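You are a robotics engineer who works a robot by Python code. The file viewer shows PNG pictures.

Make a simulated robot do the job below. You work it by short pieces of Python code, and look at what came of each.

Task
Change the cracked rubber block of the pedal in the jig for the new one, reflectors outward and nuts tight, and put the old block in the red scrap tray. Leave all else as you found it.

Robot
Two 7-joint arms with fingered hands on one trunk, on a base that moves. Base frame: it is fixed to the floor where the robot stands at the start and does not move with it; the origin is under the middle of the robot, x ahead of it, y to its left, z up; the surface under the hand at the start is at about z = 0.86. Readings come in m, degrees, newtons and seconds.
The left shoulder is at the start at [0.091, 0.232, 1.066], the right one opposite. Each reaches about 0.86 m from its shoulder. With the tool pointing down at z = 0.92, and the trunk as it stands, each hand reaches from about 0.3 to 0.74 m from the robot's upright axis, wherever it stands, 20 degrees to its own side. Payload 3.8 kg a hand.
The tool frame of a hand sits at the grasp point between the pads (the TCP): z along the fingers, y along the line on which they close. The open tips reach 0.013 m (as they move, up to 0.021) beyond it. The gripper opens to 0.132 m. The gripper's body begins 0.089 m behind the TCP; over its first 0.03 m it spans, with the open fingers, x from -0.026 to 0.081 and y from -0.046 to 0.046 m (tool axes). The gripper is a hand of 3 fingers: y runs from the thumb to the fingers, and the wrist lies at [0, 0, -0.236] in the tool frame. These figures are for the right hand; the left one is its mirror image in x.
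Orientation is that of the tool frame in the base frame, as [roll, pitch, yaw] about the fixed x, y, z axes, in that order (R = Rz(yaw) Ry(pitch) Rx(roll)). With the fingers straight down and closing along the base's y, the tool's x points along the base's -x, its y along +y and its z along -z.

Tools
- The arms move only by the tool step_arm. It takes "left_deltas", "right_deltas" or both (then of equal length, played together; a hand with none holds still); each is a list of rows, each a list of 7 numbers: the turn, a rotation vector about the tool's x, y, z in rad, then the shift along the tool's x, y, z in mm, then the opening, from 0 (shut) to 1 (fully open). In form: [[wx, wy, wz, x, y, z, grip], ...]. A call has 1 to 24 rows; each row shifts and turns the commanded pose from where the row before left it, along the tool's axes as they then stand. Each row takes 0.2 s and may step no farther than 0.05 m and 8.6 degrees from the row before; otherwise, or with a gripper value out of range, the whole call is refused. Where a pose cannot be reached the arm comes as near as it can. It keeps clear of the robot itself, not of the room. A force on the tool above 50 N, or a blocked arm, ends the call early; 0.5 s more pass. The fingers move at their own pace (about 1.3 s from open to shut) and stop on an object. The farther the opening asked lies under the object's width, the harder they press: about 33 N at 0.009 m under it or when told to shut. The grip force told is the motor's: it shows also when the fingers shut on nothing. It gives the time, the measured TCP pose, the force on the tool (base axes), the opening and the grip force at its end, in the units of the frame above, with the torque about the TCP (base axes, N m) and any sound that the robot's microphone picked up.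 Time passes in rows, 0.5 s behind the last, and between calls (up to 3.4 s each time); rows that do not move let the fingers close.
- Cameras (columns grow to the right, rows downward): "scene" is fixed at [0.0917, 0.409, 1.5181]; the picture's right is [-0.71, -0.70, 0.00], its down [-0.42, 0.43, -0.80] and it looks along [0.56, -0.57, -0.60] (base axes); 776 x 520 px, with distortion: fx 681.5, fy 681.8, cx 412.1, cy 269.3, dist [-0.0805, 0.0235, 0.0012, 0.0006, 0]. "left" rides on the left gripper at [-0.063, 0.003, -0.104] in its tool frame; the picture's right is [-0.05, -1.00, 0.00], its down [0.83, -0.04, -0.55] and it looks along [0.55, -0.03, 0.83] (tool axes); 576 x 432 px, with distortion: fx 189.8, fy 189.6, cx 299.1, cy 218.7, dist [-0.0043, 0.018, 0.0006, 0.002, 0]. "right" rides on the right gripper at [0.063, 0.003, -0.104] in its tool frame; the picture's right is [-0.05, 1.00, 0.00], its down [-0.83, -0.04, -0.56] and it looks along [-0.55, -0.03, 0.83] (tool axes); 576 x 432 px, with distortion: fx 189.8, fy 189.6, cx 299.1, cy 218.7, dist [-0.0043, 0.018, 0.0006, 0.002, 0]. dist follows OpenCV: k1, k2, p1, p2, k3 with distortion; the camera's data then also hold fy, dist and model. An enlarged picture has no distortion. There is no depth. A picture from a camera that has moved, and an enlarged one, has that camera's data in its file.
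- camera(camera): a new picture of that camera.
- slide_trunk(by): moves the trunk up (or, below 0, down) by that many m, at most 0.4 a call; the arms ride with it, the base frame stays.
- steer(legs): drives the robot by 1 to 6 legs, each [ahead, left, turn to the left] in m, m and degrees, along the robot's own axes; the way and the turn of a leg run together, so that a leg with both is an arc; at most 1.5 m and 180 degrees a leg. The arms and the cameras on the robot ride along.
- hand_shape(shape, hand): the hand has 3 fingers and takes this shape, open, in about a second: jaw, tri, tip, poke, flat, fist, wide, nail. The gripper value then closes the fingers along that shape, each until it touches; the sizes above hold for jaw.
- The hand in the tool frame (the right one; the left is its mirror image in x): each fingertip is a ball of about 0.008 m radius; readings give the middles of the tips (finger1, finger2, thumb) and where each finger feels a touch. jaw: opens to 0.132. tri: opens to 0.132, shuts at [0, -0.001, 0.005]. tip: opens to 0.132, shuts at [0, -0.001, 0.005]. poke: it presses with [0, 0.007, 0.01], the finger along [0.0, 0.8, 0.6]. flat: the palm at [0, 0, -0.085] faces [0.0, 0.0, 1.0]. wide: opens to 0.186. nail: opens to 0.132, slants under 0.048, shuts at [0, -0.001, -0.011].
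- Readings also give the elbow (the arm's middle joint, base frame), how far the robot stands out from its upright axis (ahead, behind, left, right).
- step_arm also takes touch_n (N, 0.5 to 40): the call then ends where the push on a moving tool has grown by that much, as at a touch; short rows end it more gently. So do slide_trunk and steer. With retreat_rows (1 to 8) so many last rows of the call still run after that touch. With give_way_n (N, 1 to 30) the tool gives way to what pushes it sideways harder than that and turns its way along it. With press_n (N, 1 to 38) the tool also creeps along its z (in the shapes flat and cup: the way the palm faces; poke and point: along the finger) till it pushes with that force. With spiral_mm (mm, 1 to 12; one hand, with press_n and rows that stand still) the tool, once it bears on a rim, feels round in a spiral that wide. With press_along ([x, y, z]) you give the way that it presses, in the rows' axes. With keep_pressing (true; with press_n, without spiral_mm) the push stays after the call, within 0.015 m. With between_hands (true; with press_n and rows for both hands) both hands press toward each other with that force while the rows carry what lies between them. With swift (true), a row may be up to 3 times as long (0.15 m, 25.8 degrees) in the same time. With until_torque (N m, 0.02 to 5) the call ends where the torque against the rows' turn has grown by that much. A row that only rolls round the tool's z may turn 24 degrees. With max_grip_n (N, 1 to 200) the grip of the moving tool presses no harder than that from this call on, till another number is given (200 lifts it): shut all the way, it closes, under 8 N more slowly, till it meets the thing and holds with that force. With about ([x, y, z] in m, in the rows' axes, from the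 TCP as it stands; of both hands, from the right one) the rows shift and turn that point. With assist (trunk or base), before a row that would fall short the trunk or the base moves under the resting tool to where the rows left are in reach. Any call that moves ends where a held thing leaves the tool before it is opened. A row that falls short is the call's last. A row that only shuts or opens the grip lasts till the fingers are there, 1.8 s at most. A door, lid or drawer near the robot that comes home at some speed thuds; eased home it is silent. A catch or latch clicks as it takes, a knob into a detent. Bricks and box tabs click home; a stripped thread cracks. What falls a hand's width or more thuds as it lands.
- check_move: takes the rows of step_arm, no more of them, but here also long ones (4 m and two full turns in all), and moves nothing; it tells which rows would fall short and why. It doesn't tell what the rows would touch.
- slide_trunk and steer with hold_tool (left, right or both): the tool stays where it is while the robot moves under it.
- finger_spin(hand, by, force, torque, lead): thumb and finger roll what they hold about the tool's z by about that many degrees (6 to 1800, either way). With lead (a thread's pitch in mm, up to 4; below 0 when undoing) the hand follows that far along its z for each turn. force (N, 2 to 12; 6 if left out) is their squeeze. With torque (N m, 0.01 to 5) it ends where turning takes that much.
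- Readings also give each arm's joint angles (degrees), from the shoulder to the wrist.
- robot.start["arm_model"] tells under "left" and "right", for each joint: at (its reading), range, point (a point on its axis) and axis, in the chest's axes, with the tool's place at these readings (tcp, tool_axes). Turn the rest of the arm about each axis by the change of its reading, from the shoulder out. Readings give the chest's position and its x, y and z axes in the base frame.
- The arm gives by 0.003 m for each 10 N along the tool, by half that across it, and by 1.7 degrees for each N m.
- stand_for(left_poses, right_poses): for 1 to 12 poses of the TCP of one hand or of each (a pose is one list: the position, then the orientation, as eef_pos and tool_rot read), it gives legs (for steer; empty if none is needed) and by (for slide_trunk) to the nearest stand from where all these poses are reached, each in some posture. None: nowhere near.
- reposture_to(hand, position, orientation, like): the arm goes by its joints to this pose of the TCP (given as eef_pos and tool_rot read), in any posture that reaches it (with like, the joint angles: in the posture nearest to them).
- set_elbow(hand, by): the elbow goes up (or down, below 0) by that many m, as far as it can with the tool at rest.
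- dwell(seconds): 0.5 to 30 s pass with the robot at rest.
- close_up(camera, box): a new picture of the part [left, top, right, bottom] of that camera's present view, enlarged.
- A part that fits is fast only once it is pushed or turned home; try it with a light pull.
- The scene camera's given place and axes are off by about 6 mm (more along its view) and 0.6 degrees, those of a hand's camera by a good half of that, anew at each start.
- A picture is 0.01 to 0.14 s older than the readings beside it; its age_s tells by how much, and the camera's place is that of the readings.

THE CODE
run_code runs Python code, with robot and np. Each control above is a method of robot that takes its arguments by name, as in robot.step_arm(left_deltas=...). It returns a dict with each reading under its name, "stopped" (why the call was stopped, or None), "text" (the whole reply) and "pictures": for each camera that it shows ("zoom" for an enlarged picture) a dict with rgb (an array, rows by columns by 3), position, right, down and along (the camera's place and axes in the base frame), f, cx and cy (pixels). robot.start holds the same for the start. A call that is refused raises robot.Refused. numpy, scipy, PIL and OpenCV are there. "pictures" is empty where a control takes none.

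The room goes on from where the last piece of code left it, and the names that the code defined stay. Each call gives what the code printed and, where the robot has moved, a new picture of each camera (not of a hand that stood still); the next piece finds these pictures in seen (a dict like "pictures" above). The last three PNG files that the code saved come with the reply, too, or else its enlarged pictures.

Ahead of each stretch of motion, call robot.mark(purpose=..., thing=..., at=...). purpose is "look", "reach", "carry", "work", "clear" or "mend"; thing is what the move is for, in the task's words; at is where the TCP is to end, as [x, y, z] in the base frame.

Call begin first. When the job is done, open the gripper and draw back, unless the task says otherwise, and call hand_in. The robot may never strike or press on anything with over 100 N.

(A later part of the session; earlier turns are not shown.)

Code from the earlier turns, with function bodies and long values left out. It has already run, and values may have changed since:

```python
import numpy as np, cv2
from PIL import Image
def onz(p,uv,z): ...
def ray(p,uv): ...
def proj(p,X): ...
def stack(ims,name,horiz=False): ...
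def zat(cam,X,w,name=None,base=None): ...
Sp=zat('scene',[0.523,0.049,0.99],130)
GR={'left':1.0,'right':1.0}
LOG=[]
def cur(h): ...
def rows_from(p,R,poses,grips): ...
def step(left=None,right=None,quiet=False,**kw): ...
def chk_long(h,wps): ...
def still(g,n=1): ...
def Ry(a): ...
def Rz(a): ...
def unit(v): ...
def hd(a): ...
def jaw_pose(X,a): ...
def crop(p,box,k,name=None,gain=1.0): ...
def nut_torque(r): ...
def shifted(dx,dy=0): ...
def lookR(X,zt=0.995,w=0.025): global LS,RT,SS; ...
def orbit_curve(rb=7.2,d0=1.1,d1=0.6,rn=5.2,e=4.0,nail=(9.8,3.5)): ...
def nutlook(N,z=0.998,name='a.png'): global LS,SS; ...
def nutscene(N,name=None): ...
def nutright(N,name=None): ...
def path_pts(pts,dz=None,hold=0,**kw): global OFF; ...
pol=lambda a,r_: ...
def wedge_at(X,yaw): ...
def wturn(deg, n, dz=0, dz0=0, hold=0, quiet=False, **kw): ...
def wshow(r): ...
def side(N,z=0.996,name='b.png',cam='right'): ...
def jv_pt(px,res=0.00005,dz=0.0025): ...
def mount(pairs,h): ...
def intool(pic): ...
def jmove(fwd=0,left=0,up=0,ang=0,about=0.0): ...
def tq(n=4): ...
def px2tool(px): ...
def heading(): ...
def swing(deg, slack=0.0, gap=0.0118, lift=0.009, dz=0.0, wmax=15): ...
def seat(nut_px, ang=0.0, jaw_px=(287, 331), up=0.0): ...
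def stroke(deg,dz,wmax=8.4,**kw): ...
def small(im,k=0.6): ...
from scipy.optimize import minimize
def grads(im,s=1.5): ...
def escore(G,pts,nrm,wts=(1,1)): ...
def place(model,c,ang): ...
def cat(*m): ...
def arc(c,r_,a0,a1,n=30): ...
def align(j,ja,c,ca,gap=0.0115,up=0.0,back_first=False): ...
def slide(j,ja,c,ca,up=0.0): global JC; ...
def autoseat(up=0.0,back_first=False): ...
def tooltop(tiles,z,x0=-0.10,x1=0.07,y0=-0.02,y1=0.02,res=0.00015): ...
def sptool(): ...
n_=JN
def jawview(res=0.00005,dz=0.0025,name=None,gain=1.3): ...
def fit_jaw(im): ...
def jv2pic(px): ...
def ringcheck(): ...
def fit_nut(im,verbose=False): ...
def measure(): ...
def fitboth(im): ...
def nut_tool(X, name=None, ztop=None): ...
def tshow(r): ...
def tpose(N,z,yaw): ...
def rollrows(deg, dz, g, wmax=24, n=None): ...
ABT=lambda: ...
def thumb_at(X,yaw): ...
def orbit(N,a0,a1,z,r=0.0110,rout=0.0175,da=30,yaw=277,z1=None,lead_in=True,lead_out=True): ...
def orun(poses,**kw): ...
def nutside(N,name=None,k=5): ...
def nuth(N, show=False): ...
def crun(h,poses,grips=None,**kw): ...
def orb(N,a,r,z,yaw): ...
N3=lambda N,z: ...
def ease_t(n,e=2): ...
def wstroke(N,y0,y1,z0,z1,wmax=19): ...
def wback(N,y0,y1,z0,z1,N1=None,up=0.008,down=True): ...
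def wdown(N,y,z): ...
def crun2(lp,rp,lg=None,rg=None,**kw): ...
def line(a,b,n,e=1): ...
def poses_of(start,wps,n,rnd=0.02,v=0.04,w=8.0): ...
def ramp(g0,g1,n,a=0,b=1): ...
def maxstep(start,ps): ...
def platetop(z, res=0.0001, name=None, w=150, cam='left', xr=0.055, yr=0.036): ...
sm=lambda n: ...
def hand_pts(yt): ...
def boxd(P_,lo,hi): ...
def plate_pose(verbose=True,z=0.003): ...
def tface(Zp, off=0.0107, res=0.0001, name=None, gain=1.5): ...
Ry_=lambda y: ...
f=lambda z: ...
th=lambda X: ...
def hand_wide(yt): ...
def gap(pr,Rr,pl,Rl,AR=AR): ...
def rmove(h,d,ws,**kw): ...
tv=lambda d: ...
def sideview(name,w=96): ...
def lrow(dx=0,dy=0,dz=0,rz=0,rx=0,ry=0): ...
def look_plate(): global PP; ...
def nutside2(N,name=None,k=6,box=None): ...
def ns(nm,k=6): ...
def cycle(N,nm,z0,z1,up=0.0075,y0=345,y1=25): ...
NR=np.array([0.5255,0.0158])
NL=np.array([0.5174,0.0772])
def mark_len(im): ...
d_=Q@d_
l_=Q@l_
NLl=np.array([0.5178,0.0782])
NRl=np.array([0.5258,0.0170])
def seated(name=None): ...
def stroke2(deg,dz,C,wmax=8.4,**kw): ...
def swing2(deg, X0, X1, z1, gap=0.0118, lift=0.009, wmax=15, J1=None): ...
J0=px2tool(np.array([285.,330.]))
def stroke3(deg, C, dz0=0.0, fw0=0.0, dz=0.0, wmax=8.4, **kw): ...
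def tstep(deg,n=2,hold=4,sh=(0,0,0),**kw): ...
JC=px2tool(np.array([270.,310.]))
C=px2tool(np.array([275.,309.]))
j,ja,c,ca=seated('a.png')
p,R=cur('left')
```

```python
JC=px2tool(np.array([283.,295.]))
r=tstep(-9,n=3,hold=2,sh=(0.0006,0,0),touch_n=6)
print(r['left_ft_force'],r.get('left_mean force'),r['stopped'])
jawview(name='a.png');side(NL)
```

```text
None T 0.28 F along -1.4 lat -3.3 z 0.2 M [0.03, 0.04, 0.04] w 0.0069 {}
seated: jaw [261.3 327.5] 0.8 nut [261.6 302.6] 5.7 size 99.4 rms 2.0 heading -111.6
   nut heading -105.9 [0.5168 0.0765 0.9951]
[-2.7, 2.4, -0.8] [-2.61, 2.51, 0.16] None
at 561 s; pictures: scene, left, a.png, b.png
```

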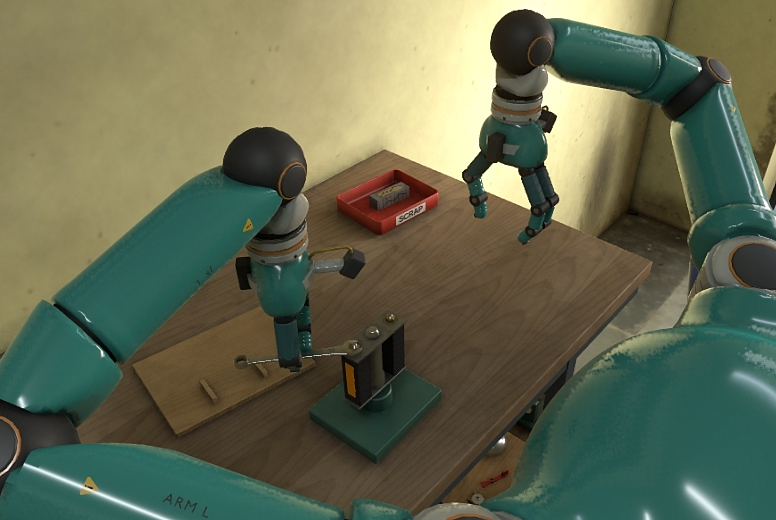

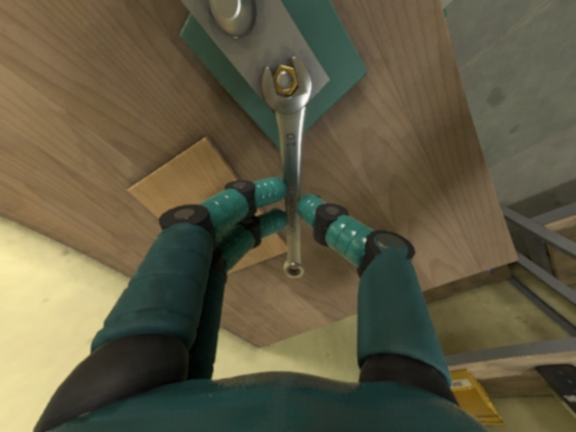

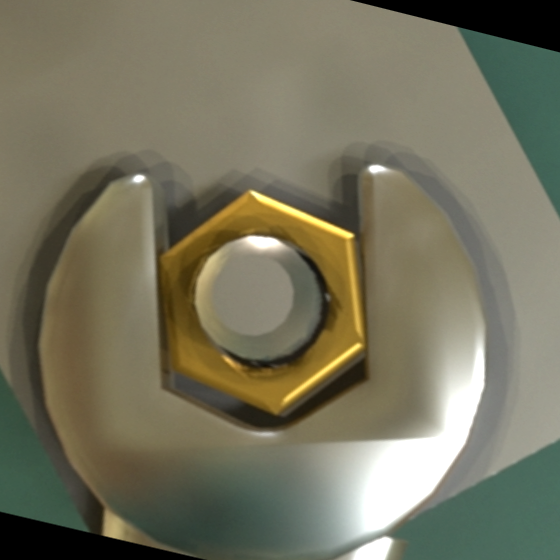

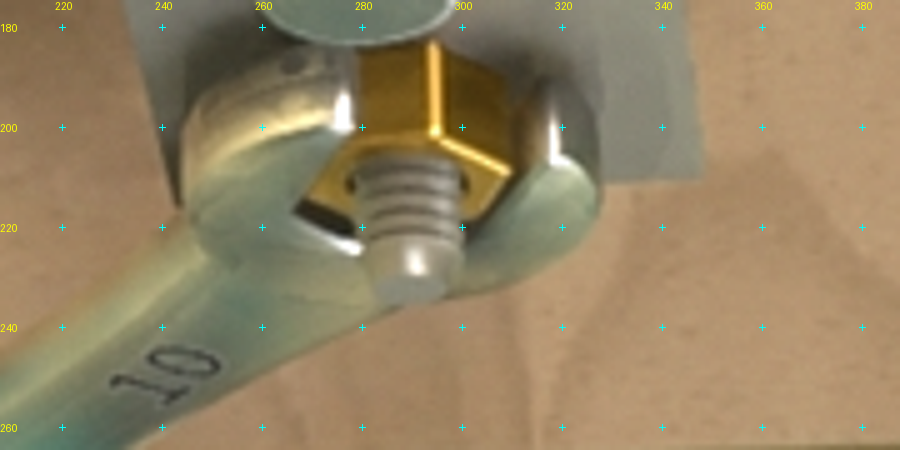

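```python
JC=px2tool(np.array([275.,302.]))
r=tstep(-8,n=3,hold=3,touch_n=4)
print(r['left_ft_force'],r.get('left_mean force'),r['stopped'],r["left joints allow a turn about the tool's z of"])
jawview(name='a.png');side(NL)
```

```text
None T 0.30 F along -1.6 lat -4.3 z 0.0 M [0.0, 0.02, 0.0] w 0.0069 {}
seated: jaw [261.1 326.9] 0.8 nut [260.6 301. ] 6.3 size 99.5 rms 1.2 heading -119.6
   nut heading -113.3 [0.5167 0.0764 0.994 ]
[-2.5, 2.9, -1.0] [-2.93, 3.45, 0.04] None [30.0, -330.0]
at 562 s; pictures: scene, left, a.png, b.png
```

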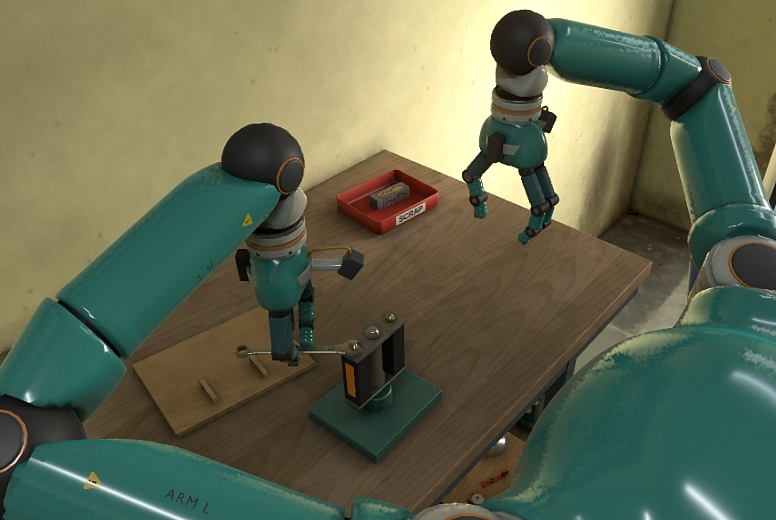

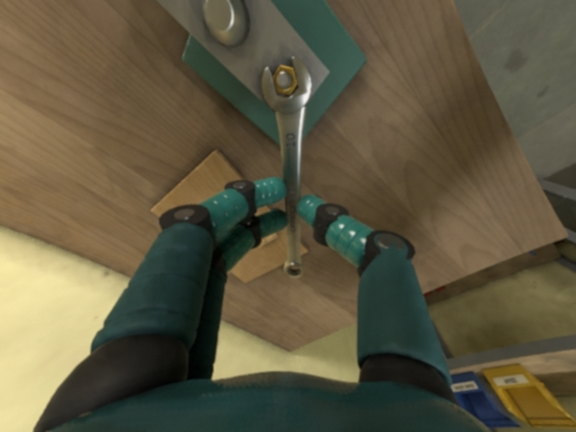

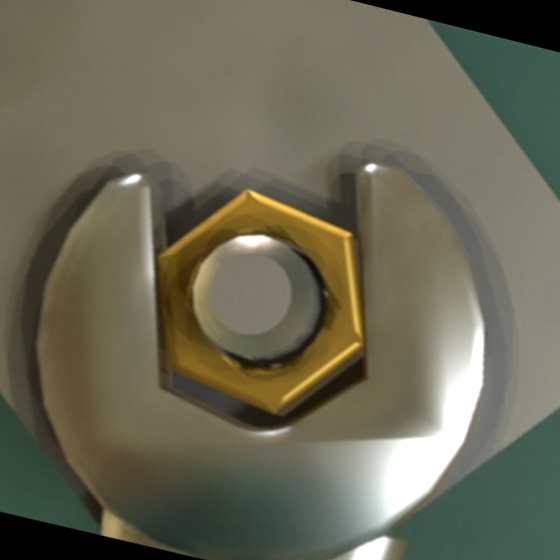

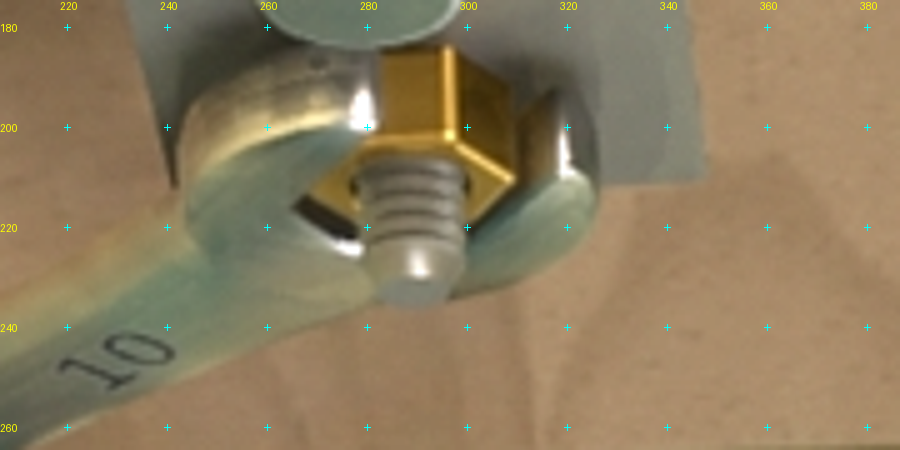

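```python
import os
print([f for f in os.listdir('.') if f.endswith(('.png','.npy','.pkl'))])
def ispic(v): return isinstance(v,dict) and 'rgb' in v and 'position' in v
for k,v in list(globals().items()):
    if ispic(v): print(k,v.get('cam'),np.round(v['position'],3),round(float(v['f'])))
    elif isinstance(v,dict) and v and all(ispic(x) for x in v.values()): print(k,{kk:(np.round(x['position'],3).tolist(),round(float(x['f']))) for kk,x in v.items()})
    elif isinstance(v,(list,tuple)) and v and all(ispic(x) for x in v): print(k,[(x.get('cam'),np.round(x['position'],3).tolist(),round(float(x['f']))) for x in v])
zat('scene',[0.52,0.046,0.975],130,'a.png');zat('right',[0.522,0.03,0.985],96,'b.png')
```

```text
['a.png', 'c.png', 'e.png', 'b.png']
seen {'scene': ([0.092, 0.409, 1.518], 682), 'right': ([0.532, -0.264, 1.132], 190), 'left': ([0.516, 0.086, 1.102], 190)}
S scene [0.092 0.409 1.518] 682
L left [0.588 0.2   1.243] 825
S0 scene [0.092 0.409 1.518] 2197
S1 scene [0.092 0.409 1.518] 2492
L1 left [0.588 0.2   1.243] 551
P {'scene': ([0.092, 0.409, 1.518], 682), 'right': ([0.358, -0.119, 1.231], 190), 'left': ([0.588, 0.2, 1.243], 190)}
Z1 right [ 0.541 -0.162  1.056] 1137
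Z2 right [0.669 0.099 0.993] 993
Z3 left [0.588 0.2   1.243] 324
ZL1 left [0.588 0.2   1.243] 915
ZL2 left [0.588 0.2   1.243] 1147
ZR1 right [ 0.358 -0.119  1.231] 918
ZR2 right [ 0.358 -0.119  1.231] 1142
Sa scene [0.092 0.409 1.518] 3968
Sb scene [0.092 0.409 1.518] 3952
La left [0.588 0.2   1.243] 1155
Lb left [0.588 0.2   1.243] 1144
Sp scene [0.092 0.409 1.518] 4052
Lp left [0.588 0.2   1.243] 1146
SN scene [0.092 0.409 1.518] 2472
l1 left [0.679 0.096 1.089] 190
La1 left [0.679 0.096 1.089] 1139
Lb1 left [0.679 0.096 1.089] 825
ZL3 left [0.679 0.096 1.089] 607
La2 left [0.678 0.094 0.989] 781
Lb2 left [0.678 0.094 0.989] 634
La3 left [0.677 0.093 0.988] 677
Lb3 left [0.677 0.093 0.988] 486
Sa3 scene [0.092 0.409 1.518] 3968
La4 left [0.672 0.094 0.99 ] 714
Lb4 left [0.672 0.094 0.99 ] 434
La5 left [0.679 0.094 0.995] 714
Lb5 left [0.679 0.094 0.995] 434
J left [0.672 0.094 0.99 ] 1088
SJ scene [0.092 0.409 1.518] 2910
ST scene [0.092 0.409 1.518] 4050
J1 left [0.509 0.065 1.103] 698
SS scene [0.092 0.409 1.518] 4045
rv right [ 0.526 -0.233  1.143] 190
LN left [0.518 0.281 1.105] 1046
RN_ right [ 0.657 -0.233  1.143] 1137
LP6 left [0.518 0.281 1.105] 1138
RT right [ 0.528 -0.048  1.109] 841
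LS left [0.487 0.311 1.107] 1138
zl left [0.51  0.092 1.108] 1012
ZR right [ 0.526 -0.28   1.144] 1140
SH scene [0.092 0.409 1.518] 2906
LH left [0.638 0.145 1.02 ] 308
RH right [ 0.526 -0.281  1.144] 992
SH2 scene [0.092 0.409 1.518] 4000
LH2 left [0.51  0.108 1.106] 1136
LH3 left [0.51  0.108 1.106] 1137
lv left [0.628 0.045 1.07 ] 190
La6 left [0.638 0.145 1.02 ] 756
Lb6 left [0.638 0.145 1.02 ] 659
sp_a left [0.675 0.088 0.989] 706
sp_b left [0.675 0.088 0.989] 458
B0 right [ 0.528 -0.048  1.109] 1821
B1 right [0.587 0.003 1.109] 1821
LREF left [0.487 0.311 1.107] 1140
Z right [0.592 0.123 1.119] 1147
B left [0.501 0.19  1.123] 1138
T scene [0.092 0.409 1.518] 3485
RV0 right [ 0.541 -0.162  1.056] 993
ZOLD right [ 0.535 -0.105  0.998] 497
ZN right [ 0.535 -0.104  0.999] 497
bl left [0.482 0.357 1.109] 190
at 562 s; pictures: a.png, b.png
```

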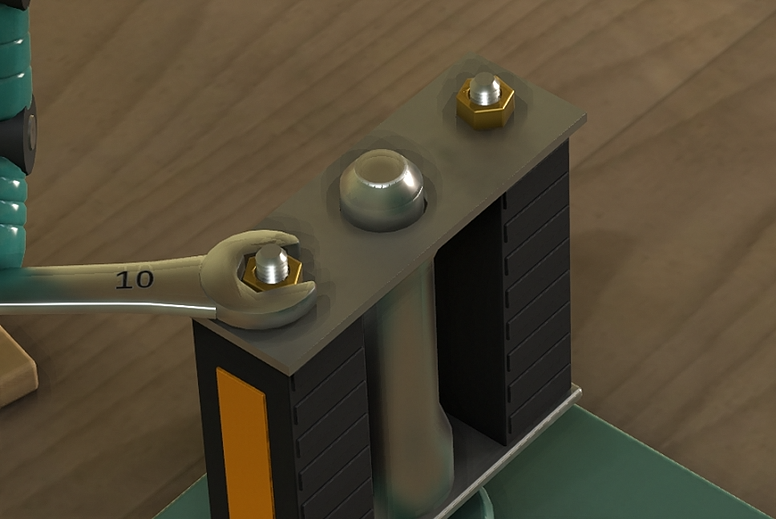

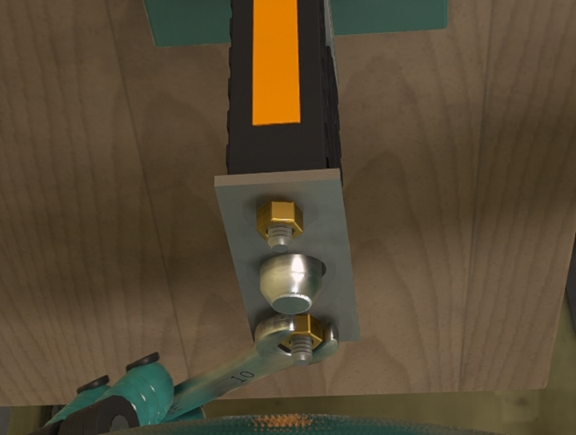

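```python
Image.fromarray(Sp['rgb']).save('a.png')
now=zat('scene',[0.52,0.046,0.975],130)
def nutcrop(Z,N,w=45,k=6):
    u,v=proj(Z,np.r_[N[:2],0.997]).astype(int);return crop(Z,(u-w,v-w,u+w,v+w),k,None,1.3)
stack([nutcrop(Sp,[0.5165,0.077]),nutcrop(now,[0.5165,0.077])],'b.png',True)
stack([nutcrop(Sp,[0.5215,0.0157]),nutcrop(now,[0.5235,0.0157])],'c.png',True)
print(Sp['f'],now['f'])
```

```text
4052.3 4052.3
at 562 s; pictures: a.png, b.png, c.png
```

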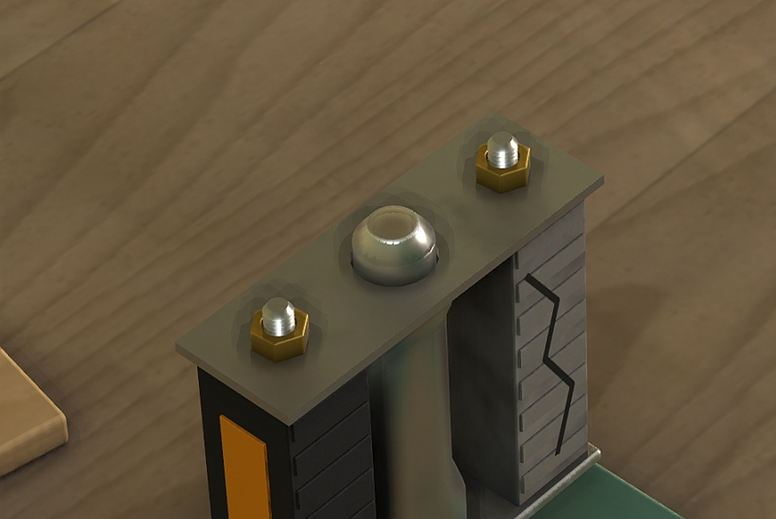

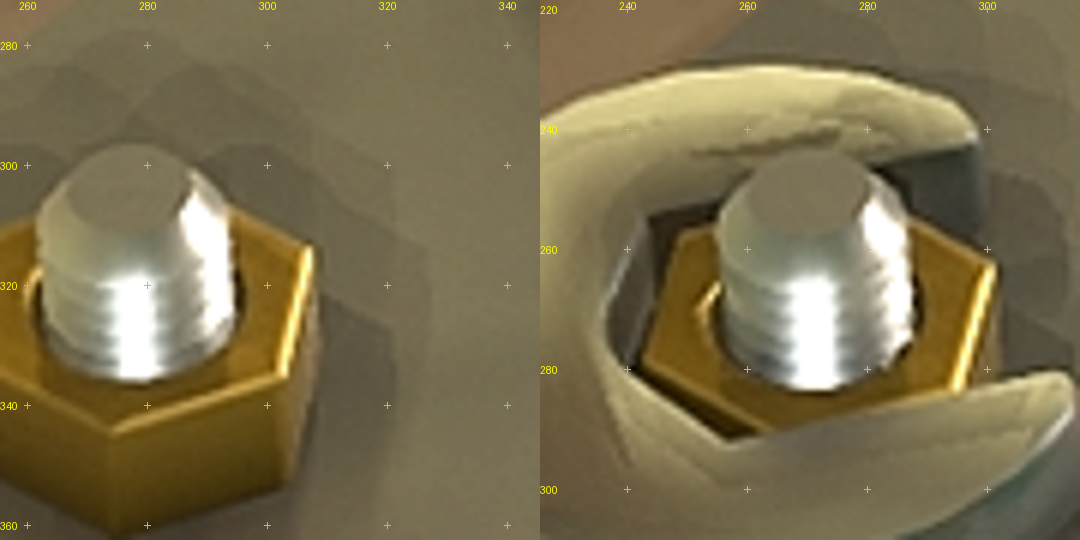

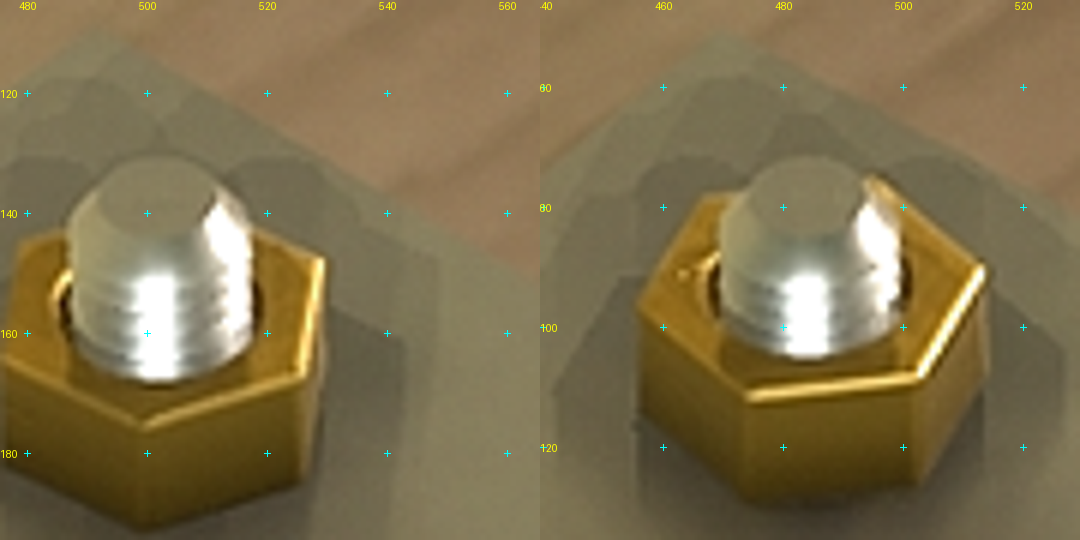

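```python
from scipy.ndimage import map_coordinates
def patch(Z,u,v,du,dv):
    im=Z['rgb'].astype(float);U,V=np.meshgrid(u+du,v+dv);return np.stack([map_coordinates(im[...,k],[V,U],order=3) for k in range(3)],-1)
def reg(Z0,uv0,Z1,uv1,du,dv,mask=None,feat=lambda a:a):
    A=feat(patch(Z0,*uv0,du,dv));m=np.ones(A.shape[:2],bool) if mask is None else mask
    def f(x):
        B=feat(patch(Z1,uv1[0]+x[0],uv1[1]+x[1],du,dv));a=A[m].ravel();b=B[m].ravel();return 1-np.corrcoef(a,b)[0,1]
    s=minimize(f,[0,0],method='Nelder-Mead',options=dict(initial_simplex=[[0,0],[0.7,0],[0,0.7]],xatol=0.005));return np.array(uv1)+s.x-np.array(uv0),s.fun
def studdrop(Z0,uv0,Z1,uv1):
    du=np.arange(-14,14.1,0.5);dv=np.arange(-4,19.1,0.5);U,V=np.meshgrid(du,dv);m=(np.abs(U)<np.minimum(14,6+(V+4)*1.0))
    d1,e1=reg(Z0,uv0,Z1,uv1,du,dv,m)
    du=np.arange(-12,12.1,0.5);dv=np.arange(24,37.1,0.5);U,V=np.meshgrid(du,dv);m=np.abs(V-(32.3-U**2/38))<3.5
    ft=lambda a:np.clip((a[...,2]+5)/(a[...,0]+5),0.2,0.8)
    d2,e2=reg(Z0,uv0,Z1,np.array(uv0)+d1,du,dv,m,ft)
    return d1.round(2),(d2-d1).round(2),round(e1,3),round(e2,3)
for i in range(4):
    now=zat('scene',[0.52,0.046,0.975],130)
    print(studdrop(Sp,(277.5,303.3),now,(270.3,250.3)))
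o,dd=ray(Sp,(277.5,303.3));X=onz(Sp,(277.5,303.3),1.002);print((proj(Sp,X-[0,0,0.001])-proj(Sp,X)))
for k in ['Sa','Sb','SS','ST','SH2','Sa3']: print(k,proj(globals()[k],X).round(0))
```

```text
(array([ -6.65, -53.53]), array([-0.06,  0.98]), np.float64(0.015), np.float64(0.017))
(array([ -6.65, -53.53]), array([-0.12,  0.98]), np.float64(0.015), np.float64(0.018))
(array([ -6.66, -53.53]), array([-0.1 ,  0.98]), np.float64(0.015), np.float64(0.017))
(array([ -6.66, -53.53]), array([-0.07,  0.98]), np.float64(0.015), np.float64(0.018))
[0.3    3.9246]
Sa [927. 162.]
Sb [1198.   -0.]
SS [373. 243.]
ST [ 152. 1090.]
SH2 [659. -71.]
Sa3 [933. 186.]
at 562 s; pictures: 1313_zoom.png, 1315_zoom.png, 1317_zoom.png
```

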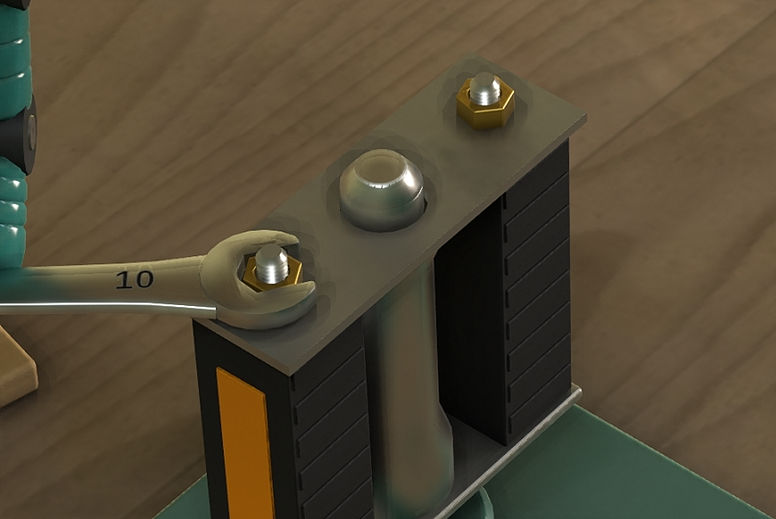

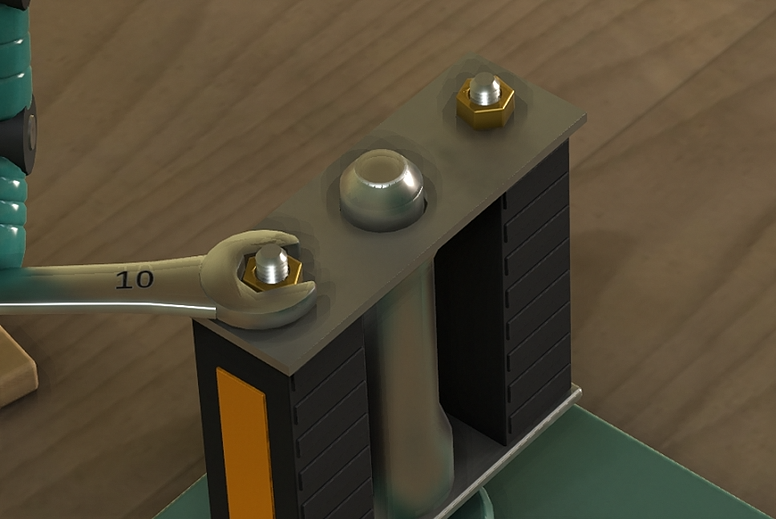

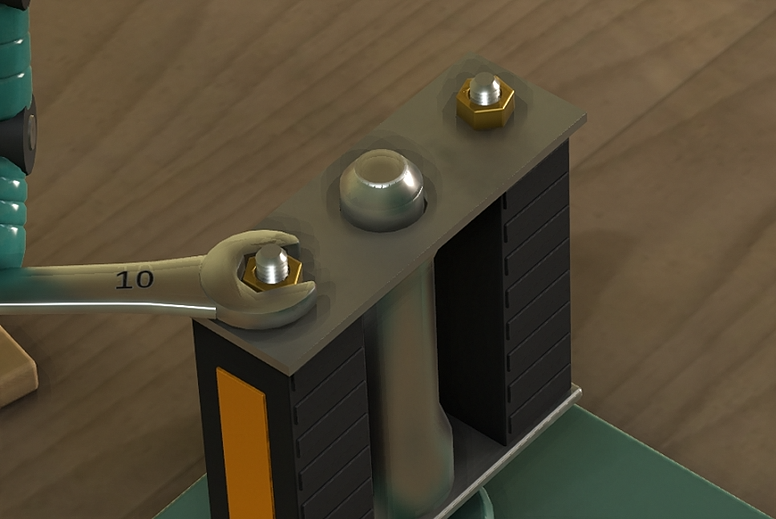

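```python
keys=set()
for q in LOG: keys|=set(q)
print(sorted(keys))
import re
for i,q in enumerate(LOG):
    m=[l for l in q['text'].split('\n') if re.search('crack|sound|click|thud|heard|microph|creak',l,re.I)]
    if m: print(i,q['t'],m)
print(LOG[-1]['text'])
```

```text
['chest axes', 'chest position', "left joints allow a turn about the tool's z of", 'left_eef_pos', 'left_elbow', 'left_finger_force', 'left_fingertips', 'left_ft_force', 'left_gripper_width', 'left_joint angles', 'left_mean force', 'left_moment', 'left_shape', 'left_tool_rot', 'left_touch', "right joints allow a turn about the tool's z of", 'right_eef_pos', 'right_elbow', 'right_finger_force', 'right_fingertips', 'right_ft_force', 'right_gripper_width', 'right_joint angles', 'right_mean force', 'right_moment', 'right_shape', 'right_still pressing with', 'right_tool_rot', 'right_touch', 'robot x, y, heading', 'stands out', 'stopped', 'stopped in row 15 (left hand)', 'stopped in row 15 (right hand)', 'stopped in row 16 (right hand)', 'stopped in row 6 (left hand)', 'stopped in row 6 (right hand)', 'stopped in row 7 (left hand)', 'stopped in row 7 (right hand)', 'stopped in row 8 (right hand)', 'stopped in row 9 (right hand)', 't', 'text', 'trunk travel left (down, up)']
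t: 562.0
left_eef_pos: [0.5613, 0.1272, 0.9979]
left_tool_rot: [176.8, 0.1, 44.2]
left_ft_force: [-2.5, 2.9, -1.0]
left_mean force: [-2.93, 3.45, 0.04]
left_moment: [0.0, 0.02, 0.0]
left_gripper_width: 0.0069
left_finger_force: 15.1
left_shape: jaw
left_fingertips: [[-0.0122, 0.0106, 0.0052], [0.0122, 0.0095, 0.0047], [-0.0009, -0.0119, 0.0042]]
left_touch: [[-0.0118, 0.0049, 0.0035], [0.0116, 0.0034, 0.0054], [0.0001, -0.0058, 0.0045]]
left_joint angles: [122.5, 66.6, -57.5, 114.8, -69.2, 103.1, -145.3]
left_elbow: [0.4812, 0.4134, 1.1445]
right_eef_pos: [0.5297, -0.1994, 1.0291]
right_tool_rot: [179.7, 0.7, -85.7]
right_ft_force: [-0.4, -0.2, 0.0]
right_mean force: [0.07, -0.1, -0.3]
right_moment: [0.02, -0.01, -0.01]
right_gripper_width: 0.0596
right_finger_force: 0.0
right_shape: jaw
right_fingertips: [[0.0123, 0.0371, 0.0055], [-0.0124, 0.038, 0.0052], [-0.0005, -0.0393, 0.004]]
right_joint angles: [126.4, 80.4, -58.7, 118.0, 120.2, -106.5, -110.9]
right_elbow: [0.4285, -0.4666, 1.1621]
left joints allow a turn about the tool's z of: [30.0, -330.0]
trunk travel left (down, up): [-0.353, 0.129]
robot x, y, heading: [0.1304, -0.0016, -0.1]
stands out: [0.48, 0.28, 0.481, 0.531]
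chest position: [0.177, 0.0, 1.0496]
chest axes: [[0.8748, 0.0011, -0.4844], [-0.0014, 1.0, -0.0003], [0.4844, 0.001, 0.8748]]
at 562 s; pictures: none, as the robot has not moved
```

```python
now=zat('scene',[0.52,0.046,0.975],130)
def studdrop(Z0,uv0,Z1,uv1,vb=32.3,g=0):
    du=np.arange(-14,14.1,0.5);dv=np.arange(-4,19.1,0.5);U,V=np.meshgrid(du,dv);m=(np.abs(U)<np.minimum(13,5+(V+4)*1.0))
    d1,e1=reg(Z0,uv0,Z1,uv1,du,dv,m)
    du=np.arange(-12,12.1,0.5);dv=np.arange(vb-9,vb+5,0.5);U,V=np.meshgrid(du,dv);m=np.abs(V-(vb-U**2/38))<3.5
    ft=lambda a:np.clip((a[...,2]+5)/(a[...,0]+5),0.2,0.8)
    d2,e2=reg(Z0,uv0,Z1,np.array(uv0)+d1+[0,g],du,dv,m,ft)
    return d1.round(2),(d2-d1).round(2),round(e1,3),round(e2,3)
print(studdrop(Sp,(501.5,137.0),now,(484.0,78.0),vb=30.7,g=-3.8))
X=onz(Sp,(501.5,137.0),1.002);print((proj(Sp,X-[0,0,0.001])-proj(Sp,X)))
JC=J0.copy()
for A in (158,173):
    wps=[jaw_pose(np.r_[NLl,1.012]-0.018*hd(-114),-114),jaw_pose([0.505,0.06,1.025],-20),jaw_pose([0.515,0.01,1.025],80),jaw_pose(np.r_[NRl,1.004]-0.018*hd(A),A),jaw_pose(np.r_[NRl,0.995],A)]
    print(A,wps[-2][0],wps[-1][0]);chk_long('left',wps)
print([ (q['left_tool_rot'][2],q['left_joint angles'],q.get("left joints allow a turn about the tool's z of")) for q in LOG[57:73] if -45<q['left_tool_rot'][2]<-30][:3])
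```

```text
(array([-17.63, -59.14]), array([-0.2 , -3.75]), np.float64(0.01), np.float64(0.012))
[0.1125 3.8699]
158 [ 0.5969 -0.0278  1.008 ] [ 0.5802 -0.0211  0.999 ]
every row is in reach
left fingertips at the last pose, as now bent (base frame): [[0.565, -0.024, 0.996], [0.584, -0.038, 0.996], [0.588, -0.013, 0.995]]
173 [ 0.6061 -0.0079  1.008 ] [ 0.5882 -0.0057  0.999 ]
every row is in reach
left fingertips at the last pose, as now bent (base frame): [[0.574, -0.012, 0.996], [0.596, -0.021, 0.996], [0.594, 0.004, 0.995]]
[(-38.2, [154.8, 41.2, -99.4, 88.5, -49.5, 81.2, 123.4], [310.0, -60.0]), (-38.4, [154.9, 41.2, -99.4, 88.5, -49.5, 81.2, 123.3], None), (-38.4, [154.8, 41.2, -99.4, 88.5, -49.5, 81.2, 123.3], None)]
at 562 s; pictures: scene, 1319_zoom.png
```

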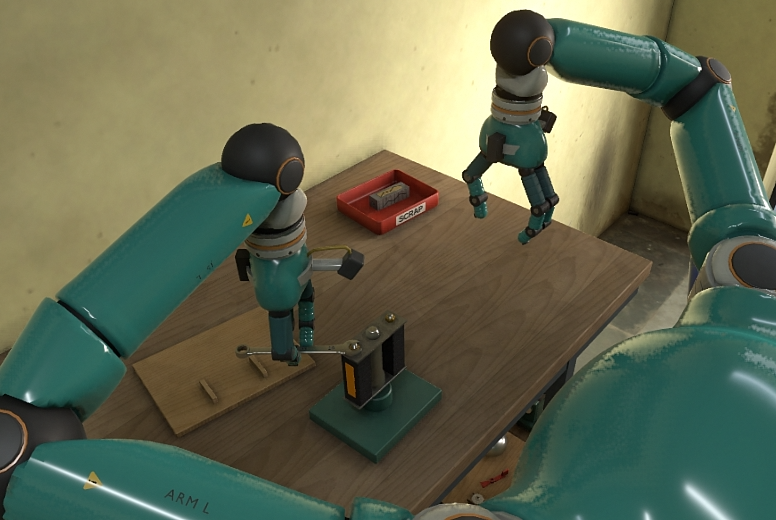

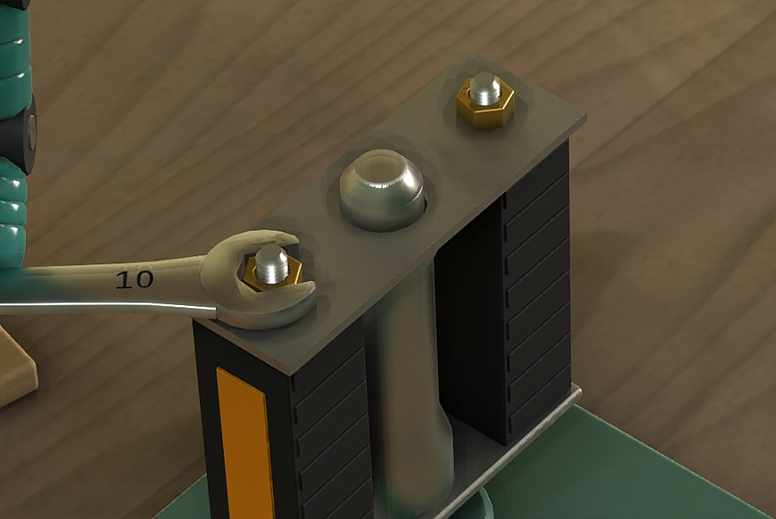

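```python
p,R=cur('left');a0=heading();Jn=px2tool(np.array([261.,301.]));X0=p+R@Jn
def psJ(X,a,J):
    Q=Rz(a-a0)@R;return (np.array(X)-Q@J,Q)
A=173.0;XR=np.array([0.5233,0.0160,0.9953])
Jm=px2tool(np.array([275.,301.]))
au=a0+6
poses=[psJ(X0,au,Jm),psJ(X0-0.004*hd(au)+[0,0,0.0003],au,Jm),psJ(X0-0.011*hd(au)+[0,0,0.002],au,Jm),psJ(X0-0.015*hd(au)+[0,0,0.010],au+4,Jm)]
Xa=poses[-1][0]+poses[-1][1]@J0;Xb=XR-0.018*hd(A)+[0,0,0.006];n=18
for i,t in enumerate(ease_t(n,2)):
    X=Xa+(Xb-Xa)*t;u=(i+1)/n
    up=np.sin(min(u/0.2,1)*np.pi/2);dn=0.5-0.5*np.cos(np.pi*np.clip((u-0.72)/0.28,0,1))
    X[2]=(Xa[2]+(1.024-Xa[2])*up)*(1-dn)+Xb[2]*dn
    poses.append(jaw_pose(X,au+4+(A-au-4)*t))
poses+=[jaw_pose(XR-0.0150*hd(A)+[0,0,0.0015],A),jaw_pose(XR-0.0135*hd(A),A)]
for q,Q in poses: print(q.round(3),(q+Q@JC).round(3))
rows=rows_from(p,R,poses,[0.0]*len(poses))
print(np.degrees(np.linalg.norm(np.array(rows)[:,:3],axis=1)).round(0));print(robot.check_move(left_deltas=rows)['text'])
```

```text
[0.556 0.131 0.998] [0.517 0.078 0.994]
[0.558 0.135 0.998] [0.518 0.082 0.994]
[0.561 0.141 1.   ] [0.521 0.088 0.996]
[0.558 0.148 1.008] [0.523 0.092 1.004]
[0.554 0.149 1.016] [0.523 0.09  1.012]
[0.542 0.151 1.023] [0.524 0.087 1.019]
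[0.523 0.149 1.027] [0.525 0.082 1.023]
[0.504 0.14  1.028] [0.526 0.077 1.024]
[0.487 0.125 1.028] [0.527 0.072 1.024]
[0.474 0.105 1.028] [0.528 0.068 1.024]
[0.466 0.082 1.028] [0.53  0.063 1.024]
[0.464 0.057 1.028] [0.531 0.058 1.024]
[0.469 0.031 1.028] [0.532 0.053 1.024]
[0.48  0.008 1.028] [0.533 0.048 1.024]
[ 0.496 -0.011  1.028] [0.534 0.043 1.024]
[ 0.515 -0.025  1.028] [0.535 0.038 1.024]
[ 0.537 -0.033  1.028] [0.537 0.033 1.024]
[ 0.558 -0.035  1.026] [0.538 0.028 1.022]
[ 0.578 -0.031  1.02 ] [0.539 0.023 1.016]
[ 0.593 -0.021  1.013] [0.54  0.018 1.009]
[ 0.601 -0.013  1.007] [0.541 0.015 1.003]
[ 0.604 -0.009  1.005] [0.541 0.014 1.001]
[ 0.601 -0.009  1.001] [0.538 0.014 0.997]
[ 0.599 -0.008  0.999] [0.537 0.014 0.995]
[ 6.  0.  0.  4.  5. 11. 18. 18. 18. 18. 18. 18. 18. 18. 18. 18. 18. 18.
 18. 18. 11.  5.  0.  0.]
every row is in reach
left fingertips at the last pose, as now bent (base frame): [[0.584, -0.015, 0.996], [0.607, -0.024, 0.996], [0.604, 0.001, 0.996]]
at 562 s; pictures: scene
```

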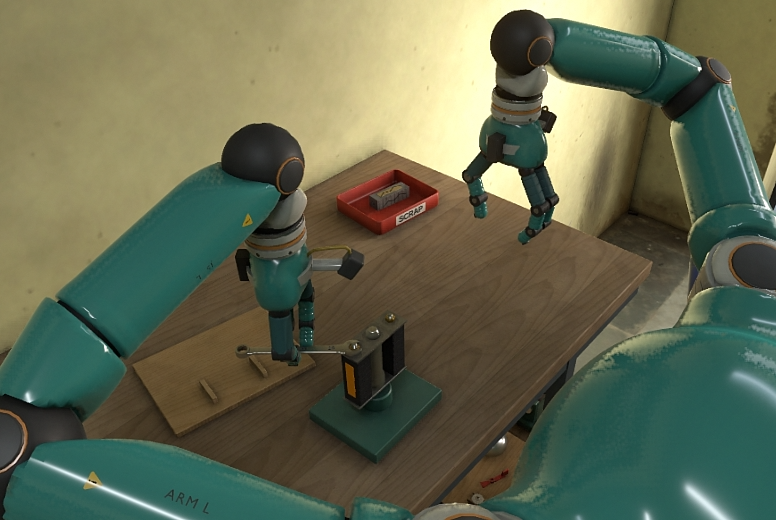

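```python
robot.mark(purpose='carry',thing='spanner to the right nut',at=[float(v) for v in poses[-1][0]])
r=step(left=rows,swift=True)
p,R=cur('left');print(p+R@JC,heading())
im=jawview();j,ja,c,ca,o=fitboth(im);o.save('a.png');print(fit_nut.size,fit_nut.rms);side(NR)
now=zat('scene',[0.52,0.046,0.975],130,'c.png');print(studdrop(Sp,(277.5,303.3),now,(270.3,250.3)))
```

```text
t 567.1 left [0.5996, -0.0085, 1.0016] [176.4, 0.0, -23.3] F [0.0, 0.2, -0.8] M [0.01, -0.02, 0.02] w 0.0074 gf 14.7
{'left_touch': [[-0.0123, 0.006, 0.0035], [0.0103, 0.0052, 0.0047], [-0.0003, -0.0063, 0.0037]], "left joints allow a turn about the tool's z of": [320.0, -50.0]}
[0.5372 0.0142 0.9976] 172.93180306922514
jaw [265.7 322.8] 0.6 nut [293.   66.1] 1.193.92638842252296 1.0759686132369923
(array([ -6.64, -53.56]), array([-0.05,  1.13]), np.float64(0.016), np.float64(0.019))
at 567 s; pictures: scene, left, a.png, b.png, c.png
```

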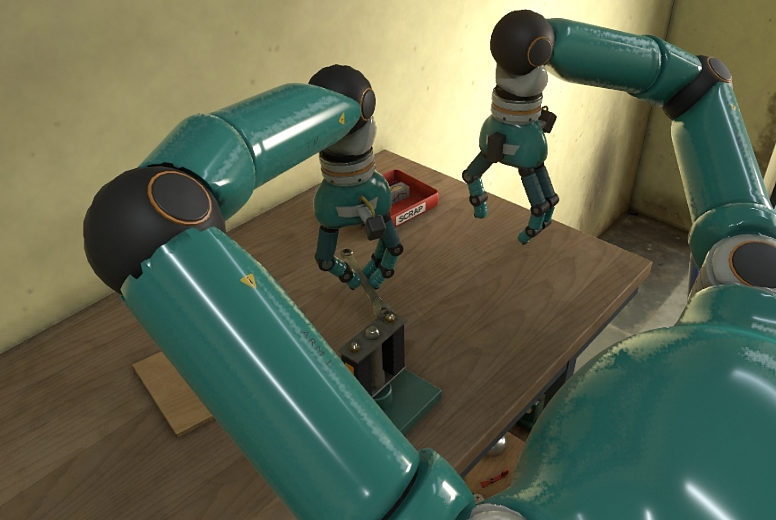

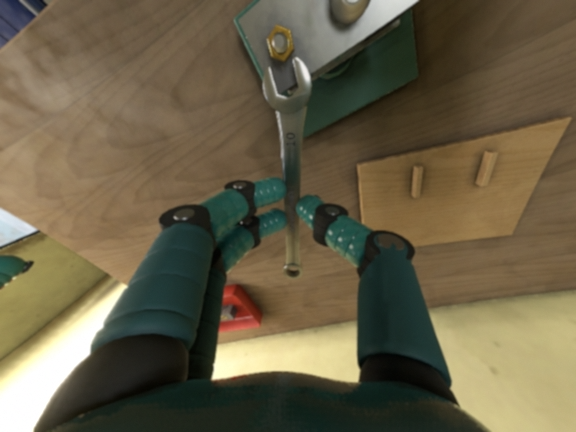

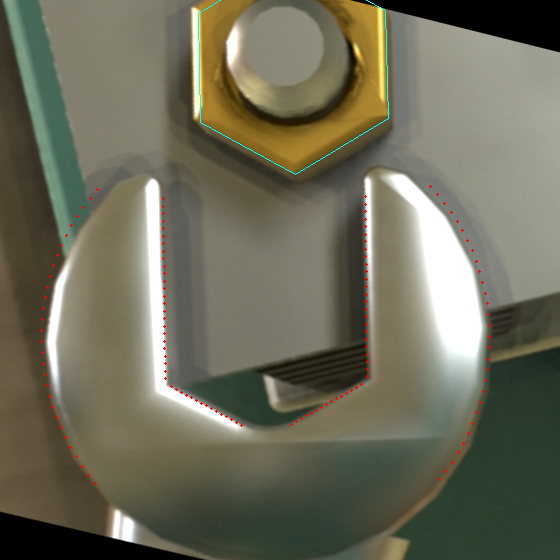

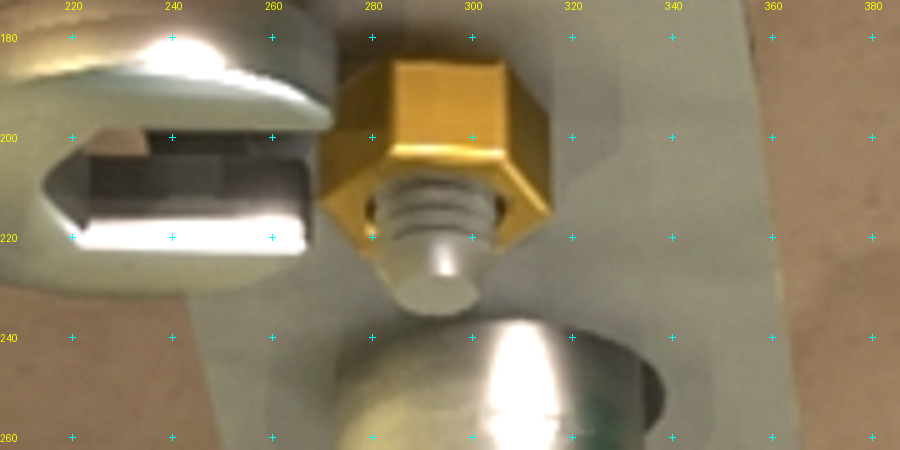

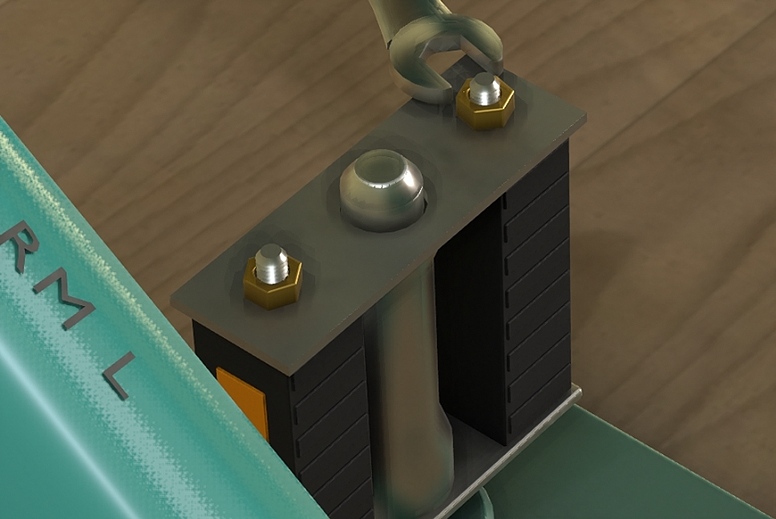

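```python
robot.mark(purpose='work',thing='right nut: tighten',at=[0.476,0.060,1.001])
r,o=autoseat()
j,ja,c,ca=seated('a.png');side(NR)
p,R=cur('left');print(p+R@px2tool(c))
```

```text
jaw [265.7 322.8] 0.6 nut [292.8  66.3] 1.3   nut half-width 93.7 rms 1.2
jaw [270.  322.5] 0.4 nut [274.  103.1] 0.5   nut half-width 96.6 rms 2.0
slide None [-0.4, 1.4, -0.1] [0.589, -0.006, 1.0012]
seated: jaw [277.8 326.7] 0.1 nut [277.8 299.4] 1.2 size 97.6 rms 1.3 heading 173.3
[0.5249 0.0161 0.9972]
at 569 s; pictures: scene, left, a.png, b.png
```

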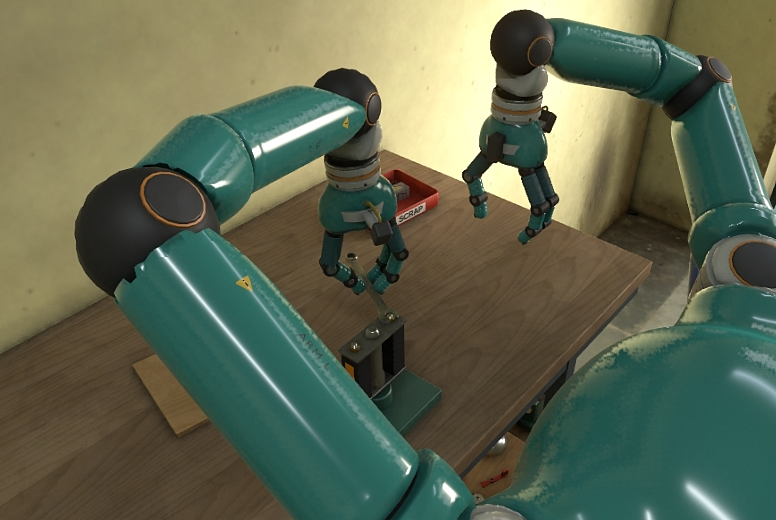

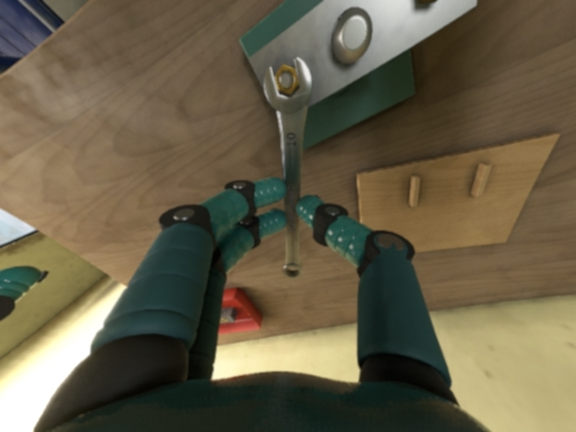

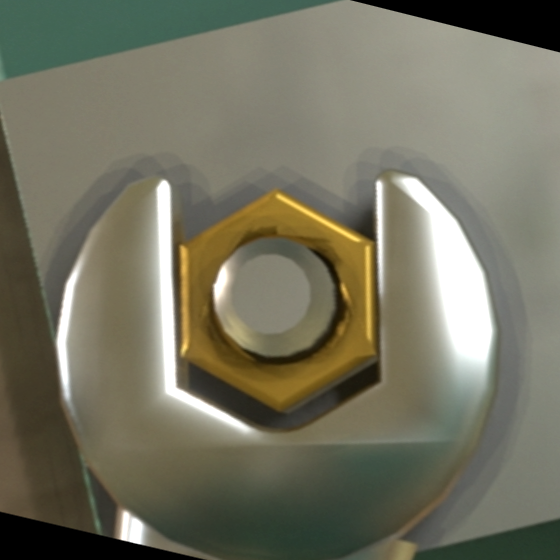

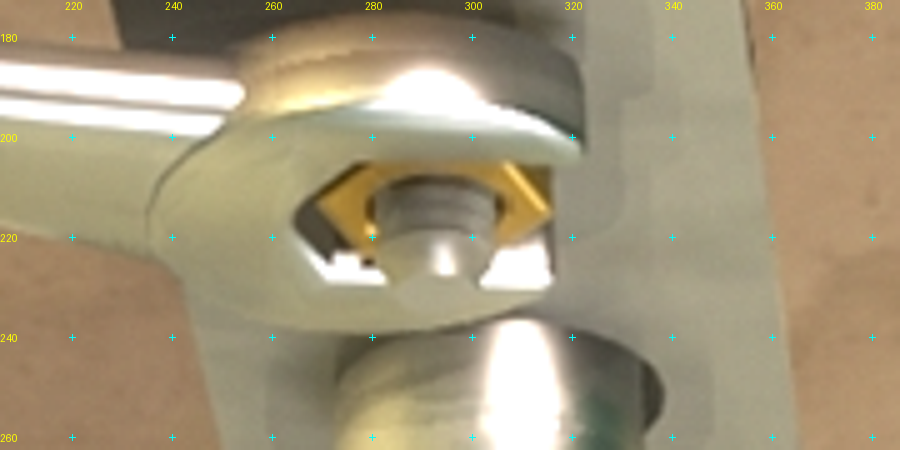

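```python
C=px2tool(c)+0.0007*l_
def stroke4(deg,C,dz=0.0,n=24,**kw):
    w=np.ones(n);w[0]=0.5;w[-1]=0.5;w/=w.sum()
    rows=[[float(v) for v in np.r_[n_*np.radians(deg*k),n_*dz*k*1e3,GR['left']]] for k in w]
    r=step(left=rows,about=[float(v) for v in C],quiet=True,**kw);print('stroke',r['stopped'],'heading %.1f'%heading(),'F',r['left_ft_force'],'M',r['left_moment'],'T %.2f'%nut_torque(r),r['left_eef_pos'],[l for l in r['text'].split('\n') if re.search('crack|sound|click|heard',l)]);return r
r=stroke4(-197.5,C,dz=-0.0010,until_torque=0.35)
j,ja,c,ca=seated('a.png');side(NR)
p,R=cur('left');print(p+R@px2tool(c),heading()+ca)
now=zat('scene',[0.52,0.046,0.975],130,'c.png')
```

```text
stroke None heading -24.0 F [-1.6, 0.7, -0.2] M [0.0, -0.01, -0.02] T 0.01 [0.4686, 0.0547, 1.0017] []
seated: jaw [270.1 324.7] 0.4 nut [271.6 275.5] 2.4 size 100.1 rms 2.0 heading -24.0
[0.5244 0.0143 0.9979] -21.610638324635925
at 574 s; pictures: scene, left, a.png, b.png, c.png
```

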